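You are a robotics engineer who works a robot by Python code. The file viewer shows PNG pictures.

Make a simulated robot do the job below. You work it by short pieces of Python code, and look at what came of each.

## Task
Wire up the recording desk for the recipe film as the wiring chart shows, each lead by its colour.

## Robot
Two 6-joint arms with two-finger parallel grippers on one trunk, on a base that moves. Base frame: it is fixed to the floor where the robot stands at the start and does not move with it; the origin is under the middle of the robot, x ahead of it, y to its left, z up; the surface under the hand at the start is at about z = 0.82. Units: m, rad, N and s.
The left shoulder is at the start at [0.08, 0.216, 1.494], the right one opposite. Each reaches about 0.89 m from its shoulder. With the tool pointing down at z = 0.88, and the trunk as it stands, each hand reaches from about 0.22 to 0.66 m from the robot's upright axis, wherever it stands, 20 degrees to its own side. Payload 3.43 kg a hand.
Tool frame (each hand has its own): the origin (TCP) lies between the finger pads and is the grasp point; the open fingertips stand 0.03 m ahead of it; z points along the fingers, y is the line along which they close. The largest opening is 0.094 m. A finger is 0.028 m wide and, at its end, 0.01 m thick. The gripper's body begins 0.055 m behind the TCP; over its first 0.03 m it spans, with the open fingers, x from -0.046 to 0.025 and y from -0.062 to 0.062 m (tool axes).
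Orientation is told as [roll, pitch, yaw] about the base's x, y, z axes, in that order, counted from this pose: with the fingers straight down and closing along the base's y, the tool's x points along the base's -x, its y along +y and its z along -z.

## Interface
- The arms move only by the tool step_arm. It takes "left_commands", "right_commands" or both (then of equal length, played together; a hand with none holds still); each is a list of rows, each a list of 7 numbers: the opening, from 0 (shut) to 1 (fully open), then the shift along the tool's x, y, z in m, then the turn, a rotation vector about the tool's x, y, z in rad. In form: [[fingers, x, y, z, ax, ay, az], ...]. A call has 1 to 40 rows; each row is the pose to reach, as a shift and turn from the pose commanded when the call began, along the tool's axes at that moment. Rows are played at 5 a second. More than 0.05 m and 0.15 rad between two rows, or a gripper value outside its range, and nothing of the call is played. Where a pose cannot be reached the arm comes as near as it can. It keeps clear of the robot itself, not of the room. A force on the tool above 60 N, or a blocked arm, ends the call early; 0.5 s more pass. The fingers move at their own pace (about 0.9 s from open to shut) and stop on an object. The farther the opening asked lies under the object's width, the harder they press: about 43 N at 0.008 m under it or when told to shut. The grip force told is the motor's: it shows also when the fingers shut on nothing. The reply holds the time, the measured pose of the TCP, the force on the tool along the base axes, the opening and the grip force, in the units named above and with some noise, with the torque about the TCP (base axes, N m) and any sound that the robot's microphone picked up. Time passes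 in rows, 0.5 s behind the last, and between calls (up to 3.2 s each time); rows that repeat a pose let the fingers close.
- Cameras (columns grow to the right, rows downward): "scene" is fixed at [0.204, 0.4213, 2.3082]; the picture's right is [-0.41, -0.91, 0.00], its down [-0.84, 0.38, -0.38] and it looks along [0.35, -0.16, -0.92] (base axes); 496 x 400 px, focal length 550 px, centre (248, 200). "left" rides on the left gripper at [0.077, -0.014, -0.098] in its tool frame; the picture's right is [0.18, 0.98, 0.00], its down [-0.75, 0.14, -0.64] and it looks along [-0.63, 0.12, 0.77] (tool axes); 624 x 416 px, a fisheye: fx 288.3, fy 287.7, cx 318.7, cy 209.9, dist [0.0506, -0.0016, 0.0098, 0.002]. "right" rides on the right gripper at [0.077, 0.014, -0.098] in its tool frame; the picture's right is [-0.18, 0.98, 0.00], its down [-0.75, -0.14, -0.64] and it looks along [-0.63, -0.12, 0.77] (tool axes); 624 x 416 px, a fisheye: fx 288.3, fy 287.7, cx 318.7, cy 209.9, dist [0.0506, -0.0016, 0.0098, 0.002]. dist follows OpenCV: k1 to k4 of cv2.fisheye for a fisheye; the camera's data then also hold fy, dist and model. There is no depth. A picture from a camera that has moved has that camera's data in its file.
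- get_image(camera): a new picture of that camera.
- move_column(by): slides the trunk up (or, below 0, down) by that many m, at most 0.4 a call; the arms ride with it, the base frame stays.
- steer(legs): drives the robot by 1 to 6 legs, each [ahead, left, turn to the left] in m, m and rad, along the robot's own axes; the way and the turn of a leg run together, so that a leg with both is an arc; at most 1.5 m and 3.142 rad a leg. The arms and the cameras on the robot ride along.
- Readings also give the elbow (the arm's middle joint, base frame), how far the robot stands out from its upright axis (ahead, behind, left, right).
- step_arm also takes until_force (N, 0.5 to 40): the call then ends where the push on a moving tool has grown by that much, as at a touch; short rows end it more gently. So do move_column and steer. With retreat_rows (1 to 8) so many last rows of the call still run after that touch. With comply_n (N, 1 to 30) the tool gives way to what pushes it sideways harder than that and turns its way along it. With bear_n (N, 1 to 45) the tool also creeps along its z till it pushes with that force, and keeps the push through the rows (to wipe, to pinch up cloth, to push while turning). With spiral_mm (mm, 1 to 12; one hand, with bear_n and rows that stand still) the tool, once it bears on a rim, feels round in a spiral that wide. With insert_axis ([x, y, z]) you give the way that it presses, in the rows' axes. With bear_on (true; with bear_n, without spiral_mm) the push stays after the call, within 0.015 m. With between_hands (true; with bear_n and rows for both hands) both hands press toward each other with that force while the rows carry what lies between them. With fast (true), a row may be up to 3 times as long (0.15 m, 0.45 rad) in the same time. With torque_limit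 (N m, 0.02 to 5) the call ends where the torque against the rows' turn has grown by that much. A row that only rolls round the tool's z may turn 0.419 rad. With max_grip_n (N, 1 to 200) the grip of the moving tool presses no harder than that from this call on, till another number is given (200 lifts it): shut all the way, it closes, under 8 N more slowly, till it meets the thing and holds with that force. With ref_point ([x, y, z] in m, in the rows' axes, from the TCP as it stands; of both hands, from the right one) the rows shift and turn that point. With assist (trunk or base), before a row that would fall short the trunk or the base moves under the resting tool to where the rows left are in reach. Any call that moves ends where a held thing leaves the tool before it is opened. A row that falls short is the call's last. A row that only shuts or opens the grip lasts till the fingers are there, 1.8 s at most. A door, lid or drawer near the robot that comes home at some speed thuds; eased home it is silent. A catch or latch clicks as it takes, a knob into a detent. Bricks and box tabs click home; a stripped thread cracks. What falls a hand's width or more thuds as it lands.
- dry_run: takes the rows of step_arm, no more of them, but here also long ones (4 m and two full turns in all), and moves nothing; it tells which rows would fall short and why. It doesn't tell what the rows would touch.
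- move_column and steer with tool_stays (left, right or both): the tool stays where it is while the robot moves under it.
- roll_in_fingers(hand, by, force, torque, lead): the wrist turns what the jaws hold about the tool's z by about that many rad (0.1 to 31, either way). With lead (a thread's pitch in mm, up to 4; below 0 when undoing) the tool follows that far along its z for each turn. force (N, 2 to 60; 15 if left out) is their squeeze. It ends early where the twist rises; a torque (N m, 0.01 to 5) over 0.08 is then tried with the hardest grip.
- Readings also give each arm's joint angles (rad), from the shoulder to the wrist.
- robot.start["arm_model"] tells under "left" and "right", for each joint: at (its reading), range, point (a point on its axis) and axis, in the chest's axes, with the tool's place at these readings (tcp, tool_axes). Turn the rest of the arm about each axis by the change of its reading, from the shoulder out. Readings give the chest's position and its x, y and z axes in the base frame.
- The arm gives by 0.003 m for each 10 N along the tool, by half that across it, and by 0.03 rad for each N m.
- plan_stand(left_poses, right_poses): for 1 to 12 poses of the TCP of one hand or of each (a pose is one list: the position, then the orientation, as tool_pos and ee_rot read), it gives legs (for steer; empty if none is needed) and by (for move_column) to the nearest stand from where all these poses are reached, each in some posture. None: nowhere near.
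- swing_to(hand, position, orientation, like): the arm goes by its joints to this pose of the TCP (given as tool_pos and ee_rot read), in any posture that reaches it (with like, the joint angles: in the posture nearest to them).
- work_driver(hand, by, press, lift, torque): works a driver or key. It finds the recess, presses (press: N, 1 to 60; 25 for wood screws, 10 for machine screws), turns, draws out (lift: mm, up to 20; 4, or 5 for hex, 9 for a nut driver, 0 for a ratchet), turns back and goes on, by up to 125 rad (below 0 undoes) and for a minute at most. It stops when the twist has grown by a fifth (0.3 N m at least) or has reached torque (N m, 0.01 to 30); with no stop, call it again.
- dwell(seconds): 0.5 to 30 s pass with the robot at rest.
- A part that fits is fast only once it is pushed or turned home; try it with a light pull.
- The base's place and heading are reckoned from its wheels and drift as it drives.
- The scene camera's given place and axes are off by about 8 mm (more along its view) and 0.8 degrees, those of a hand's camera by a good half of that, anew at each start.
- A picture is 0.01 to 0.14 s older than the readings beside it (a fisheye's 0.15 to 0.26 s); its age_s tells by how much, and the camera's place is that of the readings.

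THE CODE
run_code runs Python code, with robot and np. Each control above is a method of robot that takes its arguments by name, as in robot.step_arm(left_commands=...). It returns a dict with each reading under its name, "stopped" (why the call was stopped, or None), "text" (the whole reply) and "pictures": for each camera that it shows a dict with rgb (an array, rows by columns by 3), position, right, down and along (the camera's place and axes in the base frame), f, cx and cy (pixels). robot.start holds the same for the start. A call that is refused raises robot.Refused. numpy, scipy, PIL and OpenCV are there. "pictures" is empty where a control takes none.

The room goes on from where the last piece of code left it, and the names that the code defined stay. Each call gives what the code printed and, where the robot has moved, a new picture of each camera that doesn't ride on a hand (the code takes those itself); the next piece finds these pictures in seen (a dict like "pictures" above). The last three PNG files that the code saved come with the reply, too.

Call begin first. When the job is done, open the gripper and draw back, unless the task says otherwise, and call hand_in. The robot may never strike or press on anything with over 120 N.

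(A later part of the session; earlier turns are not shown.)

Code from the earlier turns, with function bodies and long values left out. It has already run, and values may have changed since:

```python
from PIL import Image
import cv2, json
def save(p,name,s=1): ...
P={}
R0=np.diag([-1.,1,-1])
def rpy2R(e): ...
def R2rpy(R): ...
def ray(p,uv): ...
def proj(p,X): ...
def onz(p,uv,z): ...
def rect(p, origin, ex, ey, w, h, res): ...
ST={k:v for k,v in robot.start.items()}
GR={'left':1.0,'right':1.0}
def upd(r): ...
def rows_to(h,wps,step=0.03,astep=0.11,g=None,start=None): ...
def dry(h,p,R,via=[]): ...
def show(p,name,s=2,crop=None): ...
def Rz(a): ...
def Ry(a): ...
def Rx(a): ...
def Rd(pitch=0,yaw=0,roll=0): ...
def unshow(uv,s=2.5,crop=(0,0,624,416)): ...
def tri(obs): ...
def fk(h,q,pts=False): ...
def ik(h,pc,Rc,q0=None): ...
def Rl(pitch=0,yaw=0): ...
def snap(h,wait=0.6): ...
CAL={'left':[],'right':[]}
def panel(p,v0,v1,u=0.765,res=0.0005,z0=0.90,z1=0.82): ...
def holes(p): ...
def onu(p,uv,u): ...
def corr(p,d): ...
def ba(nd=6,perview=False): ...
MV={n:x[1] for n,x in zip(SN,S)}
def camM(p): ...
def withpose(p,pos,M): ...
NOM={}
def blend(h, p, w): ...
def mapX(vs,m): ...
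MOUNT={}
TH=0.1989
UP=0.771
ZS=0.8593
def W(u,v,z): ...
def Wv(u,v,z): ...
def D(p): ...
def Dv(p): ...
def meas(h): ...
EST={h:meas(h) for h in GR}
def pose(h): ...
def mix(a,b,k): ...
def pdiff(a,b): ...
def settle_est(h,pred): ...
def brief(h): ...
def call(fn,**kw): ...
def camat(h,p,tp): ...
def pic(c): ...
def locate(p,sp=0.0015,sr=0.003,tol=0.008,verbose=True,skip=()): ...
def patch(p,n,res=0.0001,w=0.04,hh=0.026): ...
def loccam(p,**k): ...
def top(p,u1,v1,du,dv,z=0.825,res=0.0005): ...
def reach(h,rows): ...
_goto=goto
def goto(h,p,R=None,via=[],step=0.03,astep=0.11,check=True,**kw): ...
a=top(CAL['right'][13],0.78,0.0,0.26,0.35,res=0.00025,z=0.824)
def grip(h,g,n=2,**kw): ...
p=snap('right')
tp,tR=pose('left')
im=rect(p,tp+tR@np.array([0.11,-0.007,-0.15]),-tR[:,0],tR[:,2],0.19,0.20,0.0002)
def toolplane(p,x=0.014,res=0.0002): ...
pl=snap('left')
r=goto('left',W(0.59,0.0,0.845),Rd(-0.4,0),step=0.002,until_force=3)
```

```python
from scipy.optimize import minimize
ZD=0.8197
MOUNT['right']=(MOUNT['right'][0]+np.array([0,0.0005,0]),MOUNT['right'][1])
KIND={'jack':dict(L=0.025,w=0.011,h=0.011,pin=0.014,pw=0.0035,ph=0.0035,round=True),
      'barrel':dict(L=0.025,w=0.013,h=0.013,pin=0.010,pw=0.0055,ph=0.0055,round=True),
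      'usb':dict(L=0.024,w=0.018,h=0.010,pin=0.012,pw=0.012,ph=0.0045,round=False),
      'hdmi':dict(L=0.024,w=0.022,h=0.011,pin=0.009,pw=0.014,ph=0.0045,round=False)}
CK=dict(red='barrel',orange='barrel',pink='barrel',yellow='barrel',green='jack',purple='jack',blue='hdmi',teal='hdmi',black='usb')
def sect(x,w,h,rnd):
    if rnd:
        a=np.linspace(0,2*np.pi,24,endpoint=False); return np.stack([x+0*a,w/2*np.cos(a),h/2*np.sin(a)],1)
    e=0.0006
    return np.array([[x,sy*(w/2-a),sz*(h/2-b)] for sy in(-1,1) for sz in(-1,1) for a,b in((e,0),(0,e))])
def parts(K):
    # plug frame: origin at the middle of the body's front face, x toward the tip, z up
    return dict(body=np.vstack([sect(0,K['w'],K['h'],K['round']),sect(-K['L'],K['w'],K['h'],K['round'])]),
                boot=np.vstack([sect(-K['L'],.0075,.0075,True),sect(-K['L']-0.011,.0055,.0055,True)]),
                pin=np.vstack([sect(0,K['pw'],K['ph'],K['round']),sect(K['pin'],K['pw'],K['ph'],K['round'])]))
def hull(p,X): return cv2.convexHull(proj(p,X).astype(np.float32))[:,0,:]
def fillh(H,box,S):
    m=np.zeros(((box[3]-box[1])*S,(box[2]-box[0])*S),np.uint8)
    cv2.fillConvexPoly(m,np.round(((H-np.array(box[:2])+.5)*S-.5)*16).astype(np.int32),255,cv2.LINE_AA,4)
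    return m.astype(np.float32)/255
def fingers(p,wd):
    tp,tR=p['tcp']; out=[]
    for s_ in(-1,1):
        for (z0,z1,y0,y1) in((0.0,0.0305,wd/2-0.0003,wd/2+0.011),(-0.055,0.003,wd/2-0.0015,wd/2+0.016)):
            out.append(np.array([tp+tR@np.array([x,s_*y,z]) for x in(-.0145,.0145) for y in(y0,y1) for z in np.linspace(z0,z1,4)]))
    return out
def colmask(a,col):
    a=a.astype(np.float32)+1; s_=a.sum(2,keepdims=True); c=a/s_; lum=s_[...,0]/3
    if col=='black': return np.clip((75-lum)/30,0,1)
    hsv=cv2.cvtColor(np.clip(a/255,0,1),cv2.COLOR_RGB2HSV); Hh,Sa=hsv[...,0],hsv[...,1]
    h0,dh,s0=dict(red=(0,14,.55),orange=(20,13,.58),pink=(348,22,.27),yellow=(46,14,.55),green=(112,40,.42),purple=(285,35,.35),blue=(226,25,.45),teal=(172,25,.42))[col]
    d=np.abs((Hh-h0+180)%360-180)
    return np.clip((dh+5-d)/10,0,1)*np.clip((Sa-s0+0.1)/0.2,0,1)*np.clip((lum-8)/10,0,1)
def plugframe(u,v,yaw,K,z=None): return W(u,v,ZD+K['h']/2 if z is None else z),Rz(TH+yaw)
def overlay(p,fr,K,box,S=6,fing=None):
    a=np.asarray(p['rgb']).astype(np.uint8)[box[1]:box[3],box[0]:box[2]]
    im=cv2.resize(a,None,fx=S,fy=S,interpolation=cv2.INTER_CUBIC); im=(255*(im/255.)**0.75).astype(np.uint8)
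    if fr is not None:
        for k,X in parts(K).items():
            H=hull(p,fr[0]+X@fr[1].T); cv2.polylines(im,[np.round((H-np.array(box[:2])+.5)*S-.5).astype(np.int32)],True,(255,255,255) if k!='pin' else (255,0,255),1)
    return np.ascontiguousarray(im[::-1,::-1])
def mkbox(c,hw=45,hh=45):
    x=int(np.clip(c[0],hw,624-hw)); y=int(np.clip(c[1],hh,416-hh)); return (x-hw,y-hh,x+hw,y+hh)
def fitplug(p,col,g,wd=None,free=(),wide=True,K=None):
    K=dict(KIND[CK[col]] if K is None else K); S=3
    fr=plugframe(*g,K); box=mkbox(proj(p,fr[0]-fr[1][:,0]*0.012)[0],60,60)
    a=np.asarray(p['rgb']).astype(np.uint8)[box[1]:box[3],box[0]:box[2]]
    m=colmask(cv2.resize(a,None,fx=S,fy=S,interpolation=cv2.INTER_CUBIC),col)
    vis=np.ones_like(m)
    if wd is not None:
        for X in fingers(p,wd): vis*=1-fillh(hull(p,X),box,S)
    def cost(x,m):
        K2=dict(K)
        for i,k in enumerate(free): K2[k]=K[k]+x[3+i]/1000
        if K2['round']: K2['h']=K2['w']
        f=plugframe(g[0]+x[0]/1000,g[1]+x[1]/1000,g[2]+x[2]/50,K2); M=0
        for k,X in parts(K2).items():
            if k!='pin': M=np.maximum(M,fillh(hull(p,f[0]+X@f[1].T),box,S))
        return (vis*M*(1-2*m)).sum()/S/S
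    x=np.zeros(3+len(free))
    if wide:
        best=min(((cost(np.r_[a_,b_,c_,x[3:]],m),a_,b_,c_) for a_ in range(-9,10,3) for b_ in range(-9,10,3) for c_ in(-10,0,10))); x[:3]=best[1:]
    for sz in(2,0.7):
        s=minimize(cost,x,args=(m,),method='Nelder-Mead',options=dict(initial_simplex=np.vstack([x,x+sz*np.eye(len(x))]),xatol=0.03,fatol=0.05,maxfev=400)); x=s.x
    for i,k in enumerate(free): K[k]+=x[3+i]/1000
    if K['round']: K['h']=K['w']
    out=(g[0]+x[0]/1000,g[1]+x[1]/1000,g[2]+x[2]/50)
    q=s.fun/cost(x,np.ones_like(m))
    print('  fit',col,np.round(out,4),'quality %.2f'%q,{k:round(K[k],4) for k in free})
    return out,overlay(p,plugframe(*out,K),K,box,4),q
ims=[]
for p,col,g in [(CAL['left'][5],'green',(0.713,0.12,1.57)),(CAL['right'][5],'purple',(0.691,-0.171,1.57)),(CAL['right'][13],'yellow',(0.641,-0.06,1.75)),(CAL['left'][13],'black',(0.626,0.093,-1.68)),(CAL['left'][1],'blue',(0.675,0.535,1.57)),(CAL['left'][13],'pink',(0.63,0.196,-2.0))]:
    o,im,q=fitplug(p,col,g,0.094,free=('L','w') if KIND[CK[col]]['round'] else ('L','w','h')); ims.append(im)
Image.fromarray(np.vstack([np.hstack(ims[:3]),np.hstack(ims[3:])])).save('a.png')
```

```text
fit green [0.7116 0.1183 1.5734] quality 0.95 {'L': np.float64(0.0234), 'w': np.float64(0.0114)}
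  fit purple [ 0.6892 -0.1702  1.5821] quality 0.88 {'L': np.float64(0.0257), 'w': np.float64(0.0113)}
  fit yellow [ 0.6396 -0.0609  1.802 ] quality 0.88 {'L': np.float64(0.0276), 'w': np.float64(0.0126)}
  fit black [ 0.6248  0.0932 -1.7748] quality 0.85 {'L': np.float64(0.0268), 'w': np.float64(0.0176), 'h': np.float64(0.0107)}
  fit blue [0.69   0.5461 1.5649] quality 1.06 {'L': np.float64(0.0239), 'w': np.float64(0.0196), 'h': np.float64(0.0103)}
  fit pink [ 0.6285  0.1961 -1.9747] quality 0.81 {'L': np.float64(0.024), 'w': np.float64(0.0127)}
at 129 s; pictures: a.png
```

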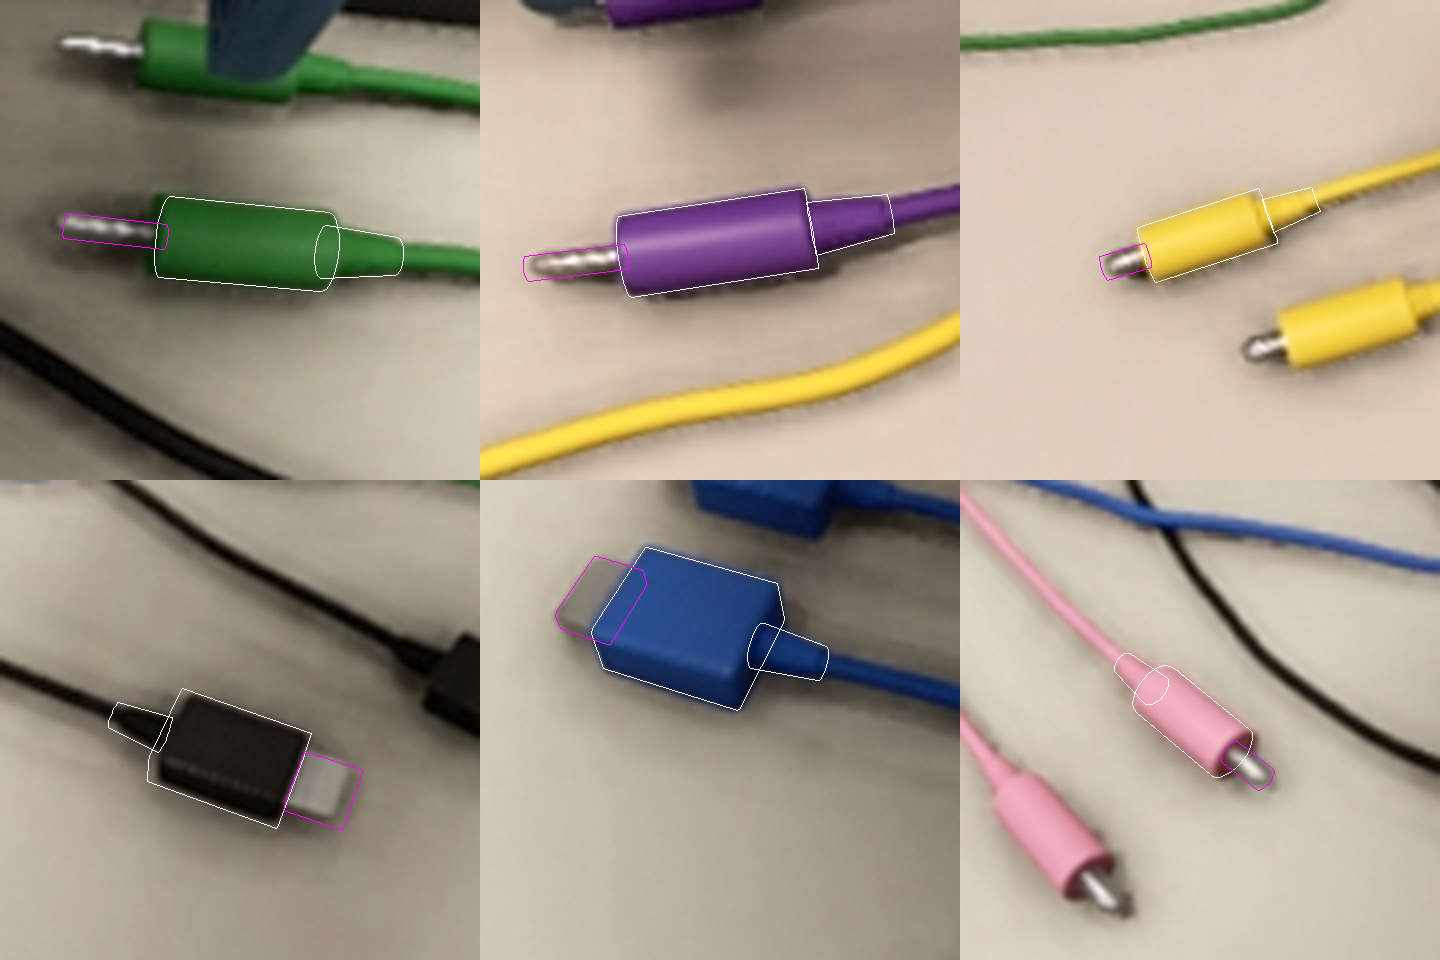

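```python
KIND['jack'].update(L=0.025,pin=0.013); KIND['barrel'].update(L=0.026,w=0.013,h=0.013); KIND['usb'].update(L=0.024,w=0.017,h=0.009,pin=0.011); KIND['hdmi'].update(w=0.020,h=0.010)
def parts(K):
    return dict(body=np.vstack([sect(0,K['w'],K['h'],K['round']),sect(-K['L'],K['w'],K['h'],K['round'])]),
                boot=np.vstack([sect(-K['L'],.0068,.0068,True),sect(-K['L']-0.010,.0048,.0048,True)]),
                pin=np.vstack([sect(0,K['pw'],K['ph'],K['round']),sect(K['pin'],K['pw'],K['ph'],K['round'])]))
def grasp_pose(g,K,pt,gap=0.002,dz=0):
    o,Rp=plugframe(*g,K)
    return o+Rp@np.array([-gap-0.014*np.cos(pt)-0.03*np.sin(pt),0,-K['h']/2+0.03*np.cos(pt)+0.014*np.sin(pt)+dz]),Rp@Ry(-pt)@R0
def chest():
    return np.array(ST['chest position']),np.array(ST['chest axes']).T
def canreach(h,p,R):
    c,A=chest(); q,e,mg=ik(h,A.T@(p-c),A.T@R,ST[h+'_joint angles']); return round(mg,2) if e<5e-4 else None
JOB={}
def hover(h,col,g,pt=0.3,dz=0.03,via=[],op=0.045):
    K=KIND[CK[col]]
    goto(h,*grasp_pose(g,K,pt,dz=dz),via=via,g=op/0.094,verbose=False)
    p=snap(h); g2,im,q=fitplug(p,col,g,op)
    JOB[h]=dict(col=col,g=g2,pt=pt,K=K)
    return im
g=(0.712,0.119,1.57)
print([canreach(h,*grasp_pose(g,KIND['jack'],0.3,dz=dz)) for h in GR for dz in(0,0.03)])
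goto('left',W(0.62,0.42,0.98),Rd(-0.5,-0.3),g=1.0)
im=hover('right','green',g,via=[(W(0.64,-0.1,0.93),Rd(-0.35,1.2)),(W(0.69,0.07,0.91),Rd(-0.3,1.57))])
Image.fromarray(im).save('a.png'); brief('right')
```

```text
[np.float64(0.49), np.float64(0.38), np.float64(0.69), np.float64(0.69)]
left t 132.9 uvz [0.618  0.4201 0.9782] rpy [-0.001 -0.506 -0.297] F [0.  0.1 0. ] w 0.0938 gf 0.0 stop None {}
  fit green [0.7122 0.1204 1.5604] quality 0.85 {}
right t 137.5 uvz [0.712  0.0919 0.8825] rpy [ 0.003 -0.301  1.568] F [ 0.9 -0.1 -0.2] w 0.0456 gf 0.1 stop None {}
at 138 s; pictures: scene, a.png
```

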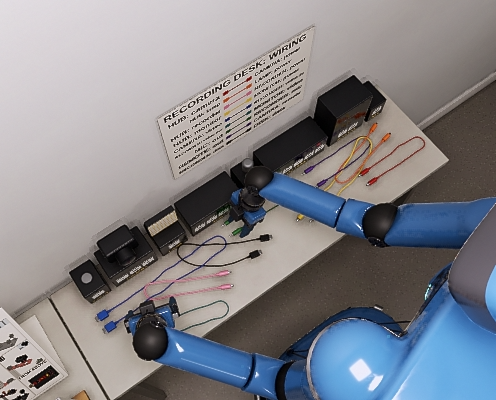

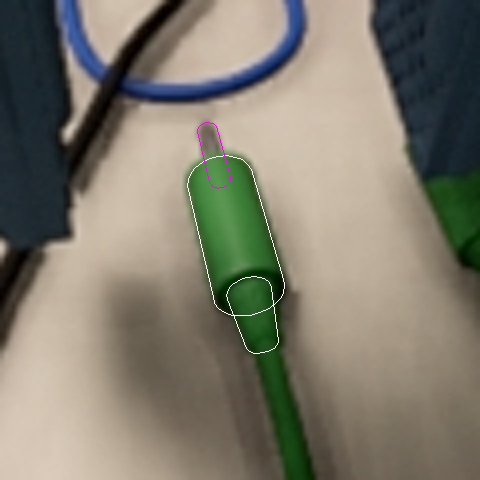

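```python
def touchdown(h,extra=0.009):
    J=JOB[h]; K=J['K']; op=K['w']+extra
    goto(h,*grasp_pose(J['g'],K,J['pt'],dz=0.013),g=op/0.094,verbose=False,hold=1,check=False)
    p=snap(h,0.5); g2,im,q=fitplug(p,J['col'],J['g'],op,wide=False)
    if q>0.7 and np.hypot(g2[0]-J['g'][0],g2[1]-J['g'][1])<0.003: J['g']=g2
    else: print('  (kept hover fit)')
    t=grasp_pose(J['g'],K,J['pt'])
    goto(h,t[0]+[0,0,0.005],t[1],verbose=False,step=0.004,check=False)
    rows=rows_to(h,[(t[0]-[0,0,0.003],t[1])],0.001)
    call(robot.step_arm,**{h+'_commands':rows},until_force=2.5)
    m=meas(h); dz=m[0][2]-t[0][2]
    if ST['stopped']: EST[h]=mix(m,(t[0]+[0,0,np.clip(dz,-1,1)*(abs(dz)>0.002)],t[1]),0.6)
    else: EST[h]=(t[0]-[0,0,0.003],t[1])
    print('  touchdown dz %.1f mm'%(1000*dz),'F',ST[h+'_ft_force'],'touched' if ST['stopped'] else 'NO TOUCH')
    J['dz']=dz
    return im
def inhand(h,refit=True):
    J=JOB[h]; K=J['K']; t=grasp_pose(J['g'],K,J['pt']); p=snap(h,0.5); p['tcp']=t; p=camat(h,p,t); J['pic']=p
    g2,im,q=fitplug(p,J['col'],J['g'],ST[h+'_width']+0.001,wide=False)
    o,Rp=plugframe(*J['g'],K); o2,Rp2=plugframe(*g2,K); d=Rp.T@(o2-o)
    print('  in hand: shift along/side mm',(1000*d[:2]).round(1),'yaw',round(g2[2]-J['g'][2],3))
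    if refit: J['hand']=(t[1].T@(o+Rp[:,0]*d[0]-t[0]),t[1].T@Rp)
    return im
def close(h):
    grip(h,0.0,n=3); print('  closed: w',ST[h+'_width'],'gf',ST[h+'_gripper_force'],'F',ST[h+'_ft_force'],ST['stopped'])
def lift(h,dz=0.04,**k):
    t=pose(h); goto(h,t[0]+[0,0,dz],t[1],step=0.01,check=False,**k)
im1=touchdown('right'); close('right'); im2=inhand('right'); lift('right'); im3=inhand('right')
Image.fromarray(np.hstack([im1,im2,im3])).save('a.png')
```

```text
fit green [0.7126 0.122  1.5393] quality 0.50 {}
  (kept hover fit)
  touchdown dz 0.5 mm F [0.6, -0.1, 1.4] touched
  closed: w 0.0105 gf 42.8 F [0.8, 0.1, 1.2] None
code22:72: RuntimeWarning: invalid value encountered in scalar divide
  q=s.fun/cost(x,np.ones_like(m))
  fit green [0.7048 0.1362 1.4538] quality nan {}
  in hand: shift along/side mm [15.7  7.5] yaw -0.107
right t 145.0 uvz [0.7091 0.0948 0.8923] rpy [ 0.002 -0.3    1.559] F [ 0.4  0.  -0.7] w 0.0105 gf 43.2 stop None {}
  fit green [0.7028 0.1282 1.5308] quality nan {}
  in hand: shift along/side mm [7.7 9.5] yaw -0.03
at 145 s; pictures: scene, a.png
```

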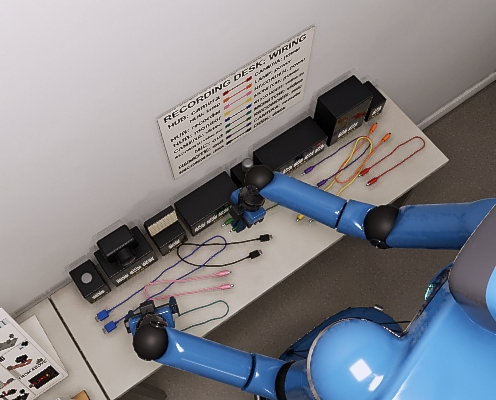

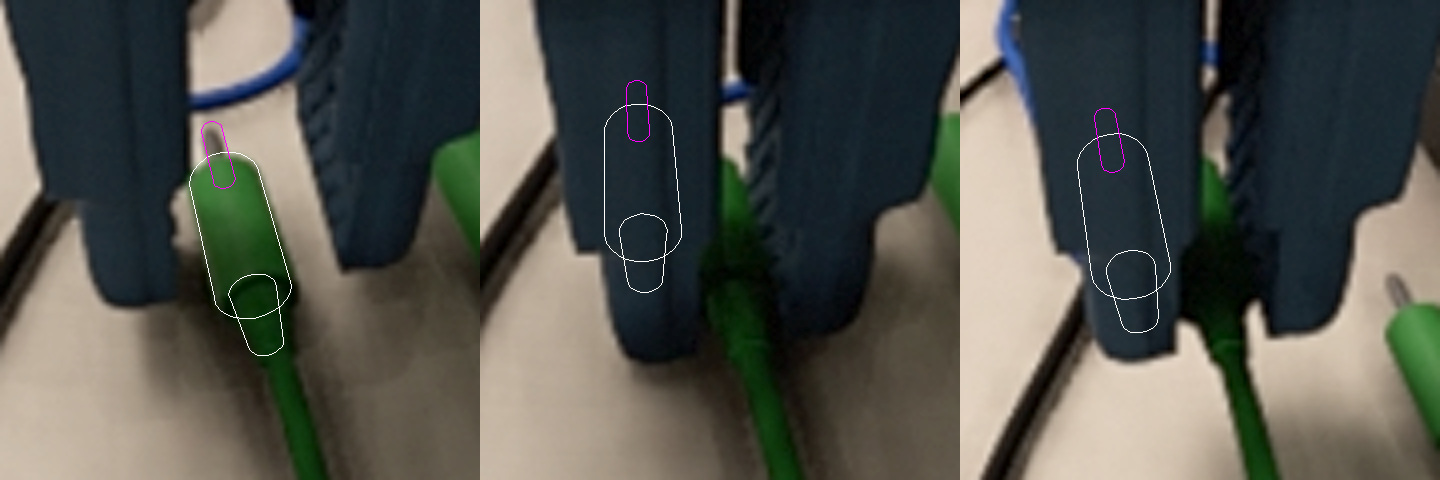

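```python
def sethand(h):
    J=JOB[h]; K=J['K']; t=grasp_pose(J['g'],K,J['pt']); o,Rp=plugframe(*J['g'],K)
    J['hand']=(t[1].T@(o-t[0]),t[1].T@Rp)
sethand('right')
def tool_for(h,u,v,z,yaw=0,pitch=0,roll=0):
    """tool pose that puts the held plug's body front at u,v,z"""
    o,Rh=JOB[h]['hand']; R=Rz(TH+yaw)@Ry(pitch)@Rx(roll)@Rh.T
    return W(u,v,z)-R@o,R
def carry(h,pts,step=0.02,astep=0.09,**k):
    L=[tool_for(h,*x) for x in pts]
    return goto(h,*L[-1],via=L[:-1],step=step,astep=astep,**k)
def scenetop(name='s.png',p=None,res=0.001):
    p=pic('scene') if p is None else p
    im=rect(p,W(0.84,0.66,ZD)+SOFF,Wv(0,-1,0),Wv(-1,0,0),1.24,0.36,res)
    for v in np.arange(-0.5,0.61,0.1):
        x=int((0.66-v)/res); cv2.line(im,(x,im.shape[0]-12),(x,im.shape[0]),(255,255,0),1); cv2.putText(im,'%.1f'%v,(x+2,im.shape[0]-3),0,0.4,(255,255,0),1)
    for u in(0.55,0.6,0.65,0.7,0.75):
        y=int((0.84-u)/res); cv2.line(im,(0,y),(12,y),(255,0,0),1); cv2.putText(im,'%.2f'%u,(14,y+4),0,0.4,(255,0,0),1)
    if name: Image.fromarray(im).save(name)
    return im
SOFF=Wv(0.012,0.003,0)
carry('right',[(0.66,0.06,0.87,1.2),(0.62,-0.10,0.87,0.0)])
a=scenetop(None)
carry('right',[(0.58,-0.25,0.87,-0.3),(0.56,-0.36,0.87,-0.5)])
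b=scenetop(None); Image.fromarray(np.vstack([a,b])).save('a.png')
```

```text
right t 149.6 uvz [ 0.5963 -0.1024  0.8986] rpy [ 0.002 -0.302  0.003] F [ 0.3 -0.5  0. ] w 0.0105 gf 43.1 stop None {}
right t 152.9 uvz [ 0.5381 -0.3494  0.8974] rpy [-0.001 -0.302 -0.497] F [-0.3  0.4  0.6] w 0.0105 gf 43.2 stop None {}
at 153 s; pictures: scene, a.png
```

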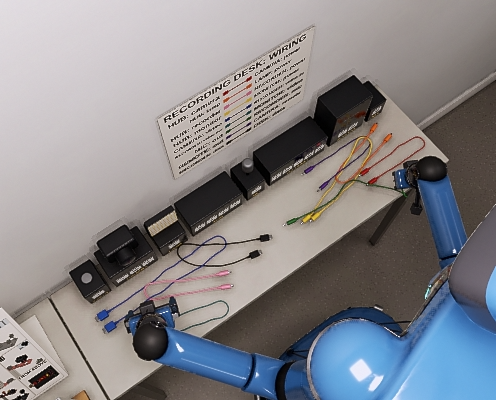

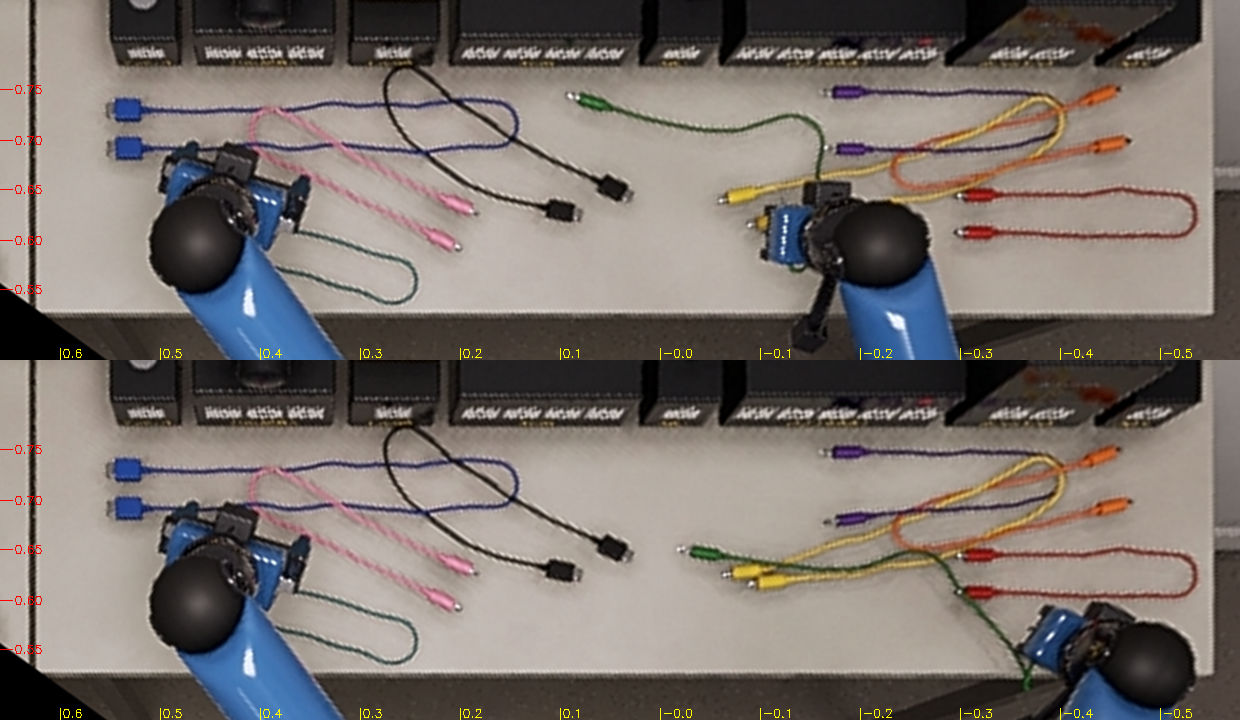

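```python
def align(h,n,standoff=0.008,dv=0,dz=0,its=2,tol=0.0003):
    K=JOB[h]['K']; t=tool_for(h,UP-K['pin']-standoff,MV[n]+dv,ZS+dz)
    for i in range(its+1):
        p=snap(h,0.5); tp,k=locate(p,verbose=False); JOB[h]['pic']=p
        if k>0: EST[h]=tp
        e=pdiff(EST[h],t); print('  align',k,'holes, err',e)
        if k==0 or i==its or (np.abs(e[1:3]).max()<tol*1000 and np.abs(e[3:]).max()<5): break
        goto(h,*t,verbose=False,check=False,hold=1)
carry('right',[(0.60,-0.29,0.875,-0.2),(0.70,-0.17,0.868,0),(UP-0.013-0.008,MV['rec_mic'],ZS,0)])
align('right','rec_mic')
t=(W(0.675,-0.02,0.895),Rd(-0.65,-1.35)); print(canreach('left',*t))
goto('left',*t,via=[(W(0.64,0.2,0.94),Rd(-0.6,-1.0))])
def sideview(h,o,S=8,hw=40,hh=30):
    p=snap(o,0.5); q=loccam(p,verbose=False); tp,tR=pose(h); J=JOB[h]
    fr=(tp+tR@J['hand'][0],tR@J['hand'][1]); box=mkbox(proj(q,fr[0])[0],hw,hh); P['sv']=q
    return np.hstack([overlay(q,None,J['K'],box,S),overlay(q,fr,J['K'],box,S)])
Image.fromarray(sideview('right','left')).save('a.png')
```

```text
right t 156.9 uvz [ 0.7261 -0.1561  0.8869] rpy [-0.003 -0.302  0.   ] F [-0.1 -0.4 -0.7] w 0.0105 gf 42.9 stop None {}
  align 8 holes, err [-0.   0.9  0.5 -4.7 -2.  -1. ]
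  align 8 holes, err [-0.6 -0.4 -0.4  0.2  2.2 -1.1]
  align 8 holes, err [ 0.3  0.6  0.2  0.2  2.4 -1.2]
0.74
left t 163.4 uvz [ 0.6752 -0.0175  0.8902] rpy [ 0.006 -0.654 -1.349] F [-0.5  0.3 -0.2] w 0.0938 gf 0.2 stop None {}
at 164 s; pictures: scene, a.png
```

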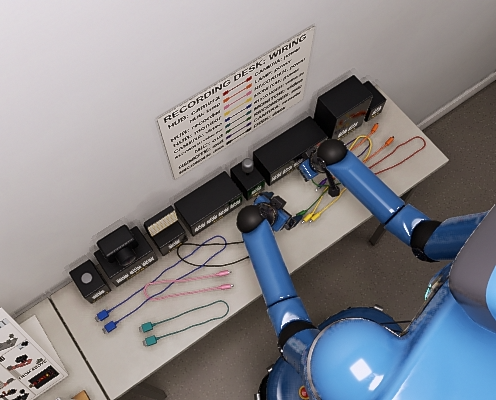

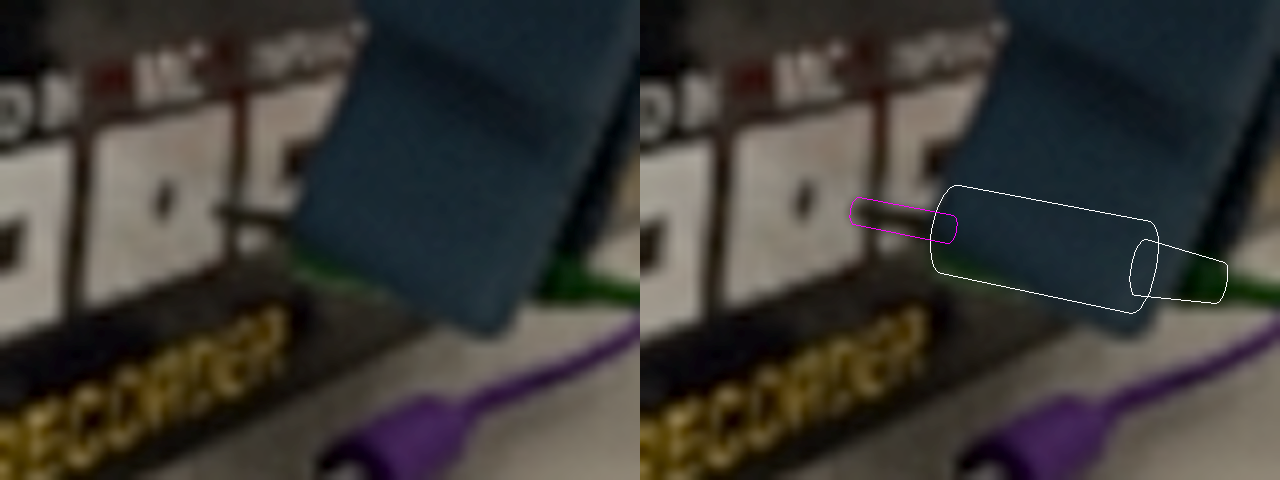

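```python
def front(h,tp=None):
    tp=pose(h) if tp is None else tp
    return D(tp[0]+tp[1]@JOB[h]['hand'][0])
def push(h,d,F,step=0.001,**k):
    t=pose(h); rows=rows_to(h,[(t[0]+Wv(d,0,0),t[1])],step)
    off=t[0]-meas(h)[0]
    r=call(robot.step_arm,**{h+'_commands':rows},until_force=F,**k)
    m=meas(h)
    if ST['stopped']:
        du=Dv(m[0]-t[0])[0]+Dv(OFFS.get(h,np.zeros(3)))[0]; EST[h]=(t[0]+Wv(du,0,0),t[1])
    else: EST[h]=(t[0]+Wv(d,0,0),t[1])
    print('  push: gap %.1f mm'%(1000*(UP-front(h)[0])),'F',Dv(ST[h+'_ft_force']).round(1),'M',Dv(ST[h+'_moment']).round(2),'stopped' if ST['stopped'] else 'ran through',[l for l in r['text'].split('\n') if 'sound' in l or 'click' in l or 'hear' in l])
    return r
OFFS={}
r=push('right',0.019,5)
print(r['text'].split('chest axes')[1])
Image.fromarray(sideview('right','left')).save('a.png')
```

```text
push: gap 8.2 mm F [-0.3 -0.3 -0.8] M [-0.01  0.05  0.03] stopped []
: [[0.9825, 0.1864, -0.0001], [-0.1864, 0.9825, 0.0], [0.0001, 0.0, 1.0]]
stopped in row 16 (right hand): the force on the tool changed by as much as was asked; the commanded pose now lies on the row's line, as far along as the tool got
at 168 s; pictures: scene, a.png
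```

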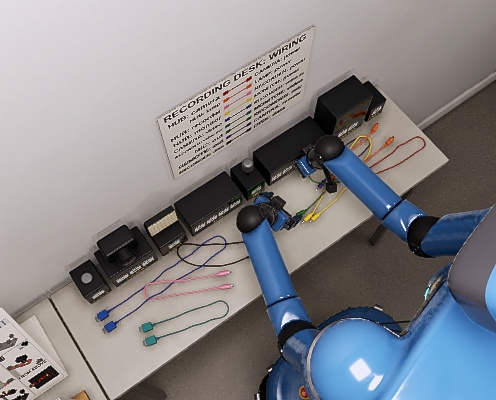

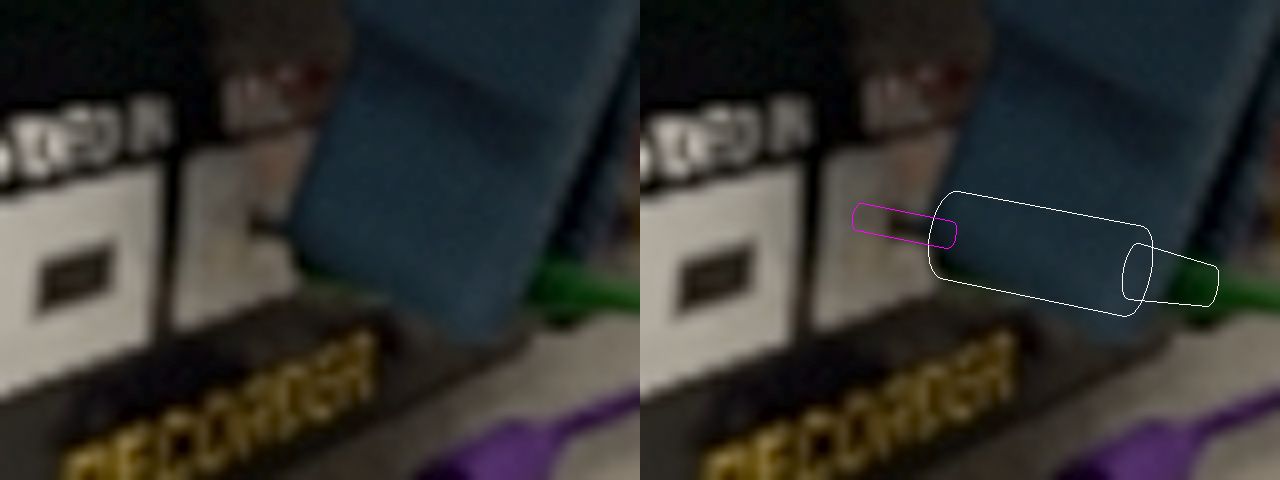

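```python
r=push('right',0.012,15)
print(r['text'].split('chest axes')[1])
p=snap('right',0.5); tp,k=locate(p); print('gap seen',1000*(UP-front('right',tp)[0]),front('right',tp)-[UP,MV['rec_mic'],ZS])
Image.fromarray(sideview('right','left')).save('a.png')
```

```text
push: gap -3.8 mm F [-9.1  1.9 -0.3] M [0.04 0.25 0.05] ran through ['heard: snap']
: [[0.9825, 0.1864, 0.0009], [-0.1864, 0.9825, -0.0001], [-0.0009, 0.0, 1.0]]
heard: snap
  located by ['rec_power', 'rec_vin', 'rec_disk', 'mon_power', 'mon_video', 'disk'] res px 0.28 shift [-2.3 -0.4 -0.1  2.4  0.2  2.8]
gap seen 0.39861578572908396 [-0.0004  0.      0.0001]
at 172 s; pictures: scene, a.png
```

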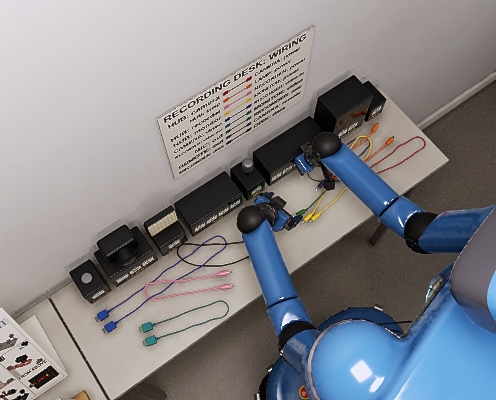

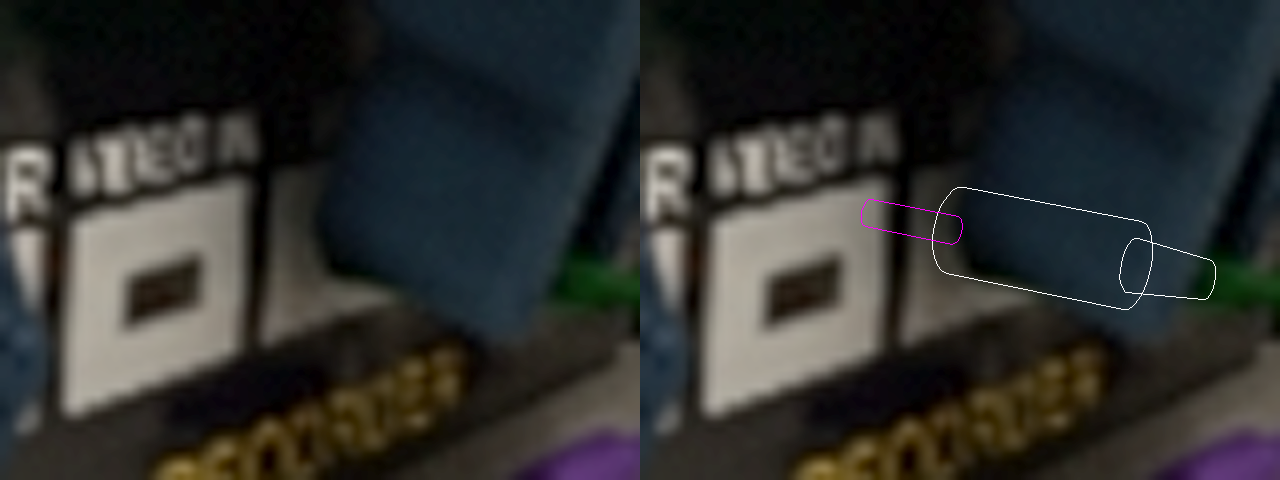

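```python
def shift(h,du=0,dv=0,dz=0,**k):
    t=pose(h); k.setdefault('check',False); k.setdefault('verbose',False)
    return goto(h,t[0]+Wv(du,dv,dz),t[1],**k)
def force(h): 
    r=call(robot.dwell,seconds=0.6); return Dv(r[h+'_ft_force']).round(1)
for i in range(5):
    shift('right',-0.001); F=force('right'); print(F,ST.get('heard'))
    if F[0]>1.5: break
p=snap('right',0.5); tp,k=locate(p,verbose=False); print('gap seen',1000*(UP-front('right',tp)[0]))
```

```text
[-8.1  0.9 -0.9] None
[-4.4  1.8  0.2] None
[-2.6  1.7 -1.9] None
[-1.8  2.5 -1.8] None
[ 2.5  0.6 -1.2] None
gap seen 0.3714085470902795
at 178 s; pictures: scene
```

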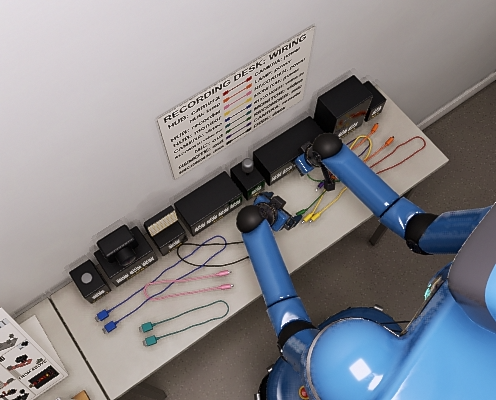

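```python
def release(h,extra=0.007):
    K=JOB[h]['K']; grip(h,(K['w']+extra)/0.094,n=3)
    t=pose(h); t1=t[0]-t[1][:,2]*0.022+Wv(-0.002,0,0)
    goto(h,t1+Wv(-0.035,0,0.025),t[1],via=[(t1,t[1])],step=0.008,check=False,verbose=False)
    print('  released F',ST[h+'_ft_force'],ST.get('heard'),ST['stopped'])
shift('right',0.001); release('right')
goto('right',W(0.63,-0.2,0.96),Rd(-0.35),g=1.0,verbose=False)
p=snap('left'); q=loccam(p,verbose=False)
a=overlay(q,None,None,mkbox(proj(q,W(0.75,MV['rec_mic'],ZS))[0],60,45),6)
goto('left',W(0.62,0.2,0.97),Rd(-0.4,-0.3),verbose=False)
def topv(p,v1,dv=0.5,res=0.0005,name=None,u1=0.80,du=0.28,z=None):
    im=rect(p,W(u1,v1,ZD+0.005 if z is None else z),Wv(0,-1,0),Wv(-1,0,0),dv+1e-9,du+1e-9,res)
    for v in np.arange(-0.6,0.66,0.05):
        x=int(round((v1-v)/res)); cv2.line(im,(x,im.shape[0]-12),(x,im.shape[0]),(255,255,0),1); cv2.putText(im,'%.2f'%v,(x+2,im.shape[0]-3),0,0.4,(255,255,0),1)
        for u in(0.55,0.6,0.65,0.7,0.75): cv2.drawMarker(im,(x,int(round((u1-u)/res))),(255,0,0),cv2.MARKER_CROSS,5,1)
    for u in(0.55,0.6,0.65,0.7,0.75): cv2.putText(im,'%.2f'%u,(4,int((u1-u)/res)-3),0,0.4,(255,0,0),1)
    if name: Image.fromarray(im).save(name)
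    return im
p=snap('right'); b=topv(loccam(p,verbose=False),0.05,0.45)
Image.fromarray(a).save('a.png'); Image.fromarray(b).save('b.png')
```

```text
released F [-0.4, -0.4, 0.0] None None
at 186 s; pictures: scene, a.png, b.png
```

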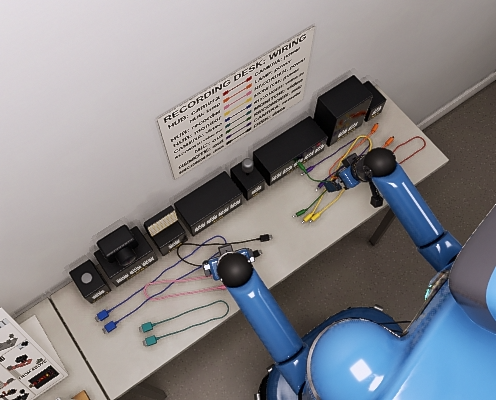

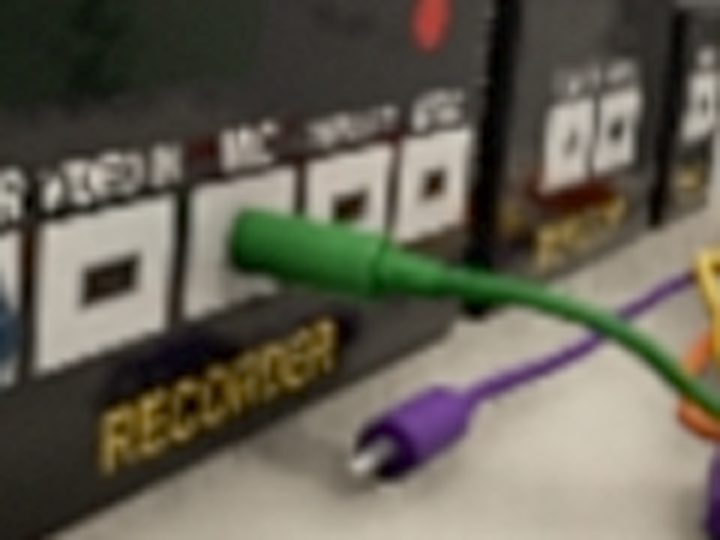

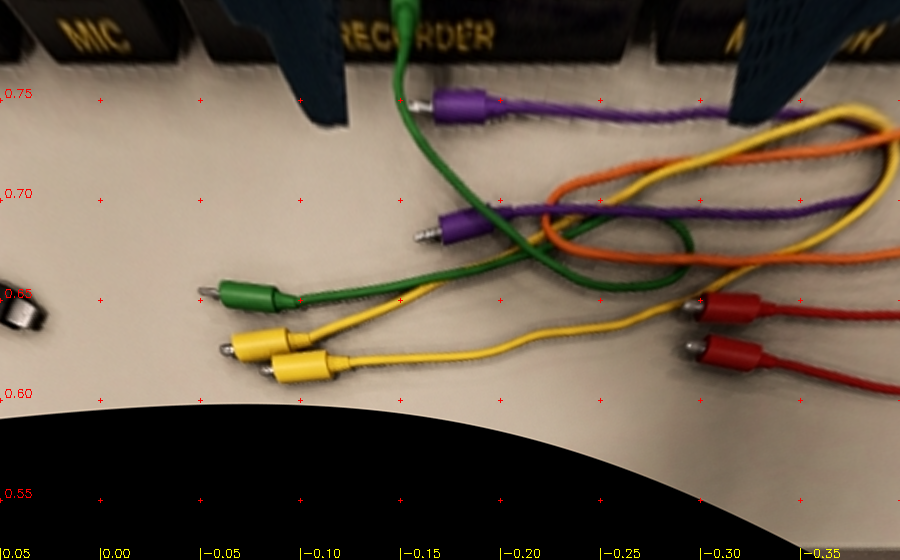

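```python
def hover(h,col,g,pt=0.3,dz=0.028,via=[],op=0.05):
    K=KIND[CK[col]]
    goto(h,*grasp_pose(g,K,pt,dz=dz),via=via,g=op/0.094,verbose=False)
    p=snap(h); g2,im,q=fitplug(p,col,g,op)
    if np.hypot(g2[0]-g[0],g2[1]-g[1])>0.004 or abs(g2[2]-g[2])>0.08:
        goto(h,*grasp_pose(g2,K,pt,dz=dz),verbose=False); p=snap(h); g2,im,q=fitplug(p,col,g2,op,wide=False)
    JOB[h]=dict(col=col,g=g2,pt=pt,K=K,q=q,hov=p); sethand(h)
    EST[h]=p['tcp']
    return im
def touchdown(h,extra=0.009,side=0):
    J=JOB[h]; K=J['K']; op=K['w']+extra
    t=grasp_pose(J['g'],K,J['pt']); t=(t[0]+t[1][:,1]*side,t[1])
    goto(h,t[0]+[0,0,0.016],t[1],g=op/0.094,verbose=False,hold=3,check=False)
    rows=rows_to(h,[(t[0]-[0,0,0.003],t[1])],0.0012)
    call(robot.step_arm,**{h+'_commands':rows},until_force=2.5)
    m=meas(h); dz=m[0][2]-t[0][2]
    if ST['stopped']: EST[h]=mix(m,(t[0]+[0,0,dz*(abs(dz)>0.002)],t[1]),0.6)
    else: EST[h]=(t[0]-[0,0,0.003],t[1])
    print('  touchdown dz %.1f mm'%(1000*dz),'F',ST[h+'_ft_force'],'touched' if ST['stopped'] else 'NO TOUCH')
    J['dz']=dz
    return abs(dz)<0.002
def handpic(h):
    J=JOB[h]; p=snap(h,0.5); tp,tR=p['tcp']; fr=(tp+tR@J['hand'][0],tR@J['hand'][1])
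    return overlay(p,fr,J['K'],mkbox(proj(p,fr[0]-fr[1][:,0]*0.012)[0],60,60),4)
def row(ims,name='a.png'):
    H=max(i.shape[0] for i in ims)
    Image.fromarray(np.hstack([np.pad(i,((0,H-i.shape[0]),(0,0),(0,0))) for i in ims])).save(name)
im1=hover('right','green',(0.654,-0.06,1.48),via=[(W(0.63,-0.14,0.93),Rd(-0.3,1.0))])
ims=[im1]
if JOB['right']['q']>0.7 and touchdown('right',0.005):
    close('right'); lift('right'); ims.append(handpic('right'))
row(ims)
```

```text
fit green [ 0.653  -0.0628  1.4468] quality 0.84 {}
  touchdown dz 11.3 mm F [-0.3, -0.5, 0.3] touched
at 193 s; pictures: scene, a.png
```

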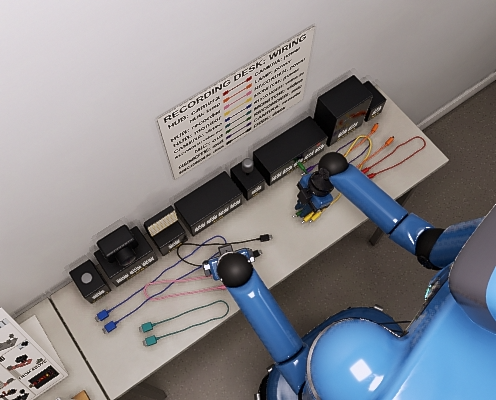

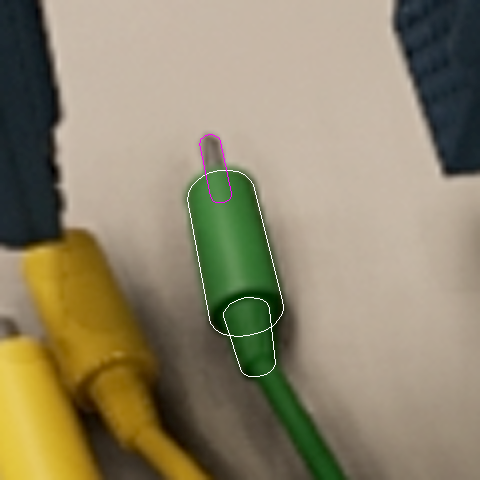

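```python
a=handpic('right'); lift('right',0.02,g=0.55); p=snap('right'); b=topv(p,0.0,0.16,0.00025,u1=0.71,du=0.12); row([a,b])
```

```text
right t 194.9 uvz [ 0.6493 -0.0862  0.8859] rpy [ 0.001 -0.3    1.446] F [ 0.   0.  -0.4] w 0.0518 gf 0.1 stop None {}
at 195 s; pictures: scene, a.png
```

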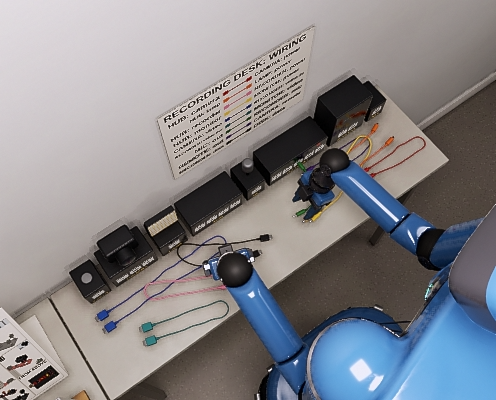

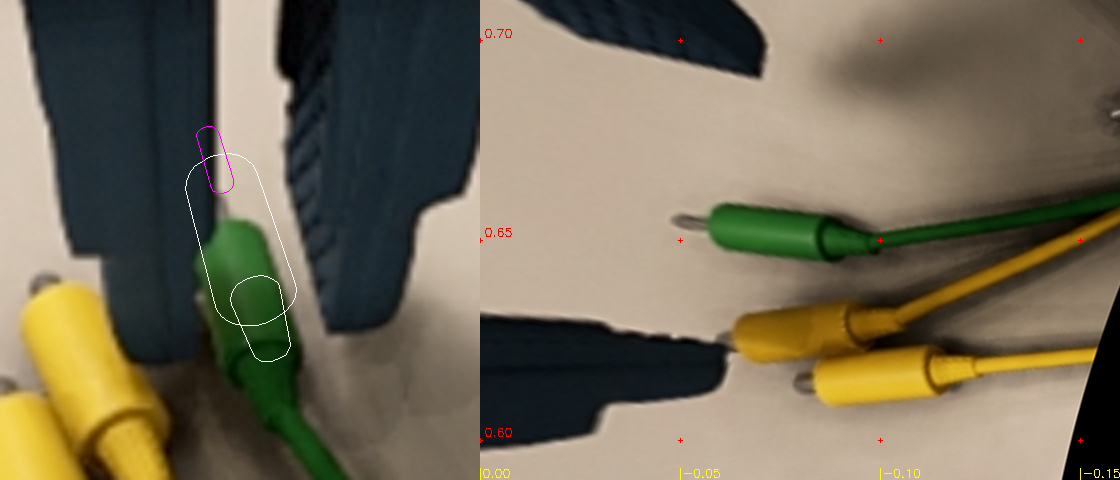

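```python
def relocate(h,col,g,to,gap=0.002,extra=0.006,side=0,pt=0.3,up=0.015,via=[]):
    """take a plug (pose g, as fitted), and lay it down at pose to"""
    K=KIND[CK[col]]; t=grasp_pose(g,K,pt,gap); t=(t[0]+t[1][:,1]*side,t[1])
    goto(h,t[0]+[0,0,0.018],t[1],g=(K['w']+extra)/0.094,verbose=False,hold=3,via=via)
    rows=rows_to(h,[(t[0]+[0,0,0.0005],t[1])],0.0015)
    call(robot.step_arm,**{h+'_commands':rows},until_force=2.5); settle_est(h,(t[0]+[0,0,0.0005],t[1]))
    dz=pose(h)[0][2]-t[0][2]; print('  dz %.1f'%(1000*dz))
    if dz>0.0035: return False
    close(h); t2=grasp_pose(to,K,pt,gap)
    goto(h,t2[0]+[0,0,dz+0.001],t2[1],via=[(t[0]+[0,0,up],t[1]),(t2[0]+[0,0,up],t2[1])],step=0.01,verbose=False)
    grip(h,(K['w']+0.008)/0.094,n=3); lift(h,0.028,verbose=False); return True
p=snap('right'); g,im,q=fitplug(p,'green',(0.653,-0.0628,1.4468),0.052)
if relocate('right','green',g,(0.672,-0.045,1.45),gap=-0.018,extra=0.005,side=-0.001):
    im1=hover('right','green',(0.672,-0.045,1.45)); ims=[im1]
    if JOB['right']['q']>0.7 and touchdown('right',0.007):
        close('right'); lift('right'); ims.append(handpic('right'))
    row(ims)
```

```text
fit green [ 0.653  -0.0636  1.4489] quality 0.87 {}
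  dz 0.5
  closed: w 0.0105 gf 43.3 F [0.2, 0.0, 0.9] None
  fit green [ 0.6725 -0.045   1.4539] quality 0.89 {}
  touchdown dz 0.8 mm F [-0.6, -0.3, 0.7] touched
  closed: w 0.0104 gf 43.1 F [-1.0, 0.5, 1.1] None
right t 213.4 uvz [ 0.669  -0.071   0.8929] rpy [ 0.    -0.3    1.455] F [-0.1 -1.2  0.4] w 0.0104 gf 42.7 stop None {}
at 214 s; pictures: scene, a.png
```

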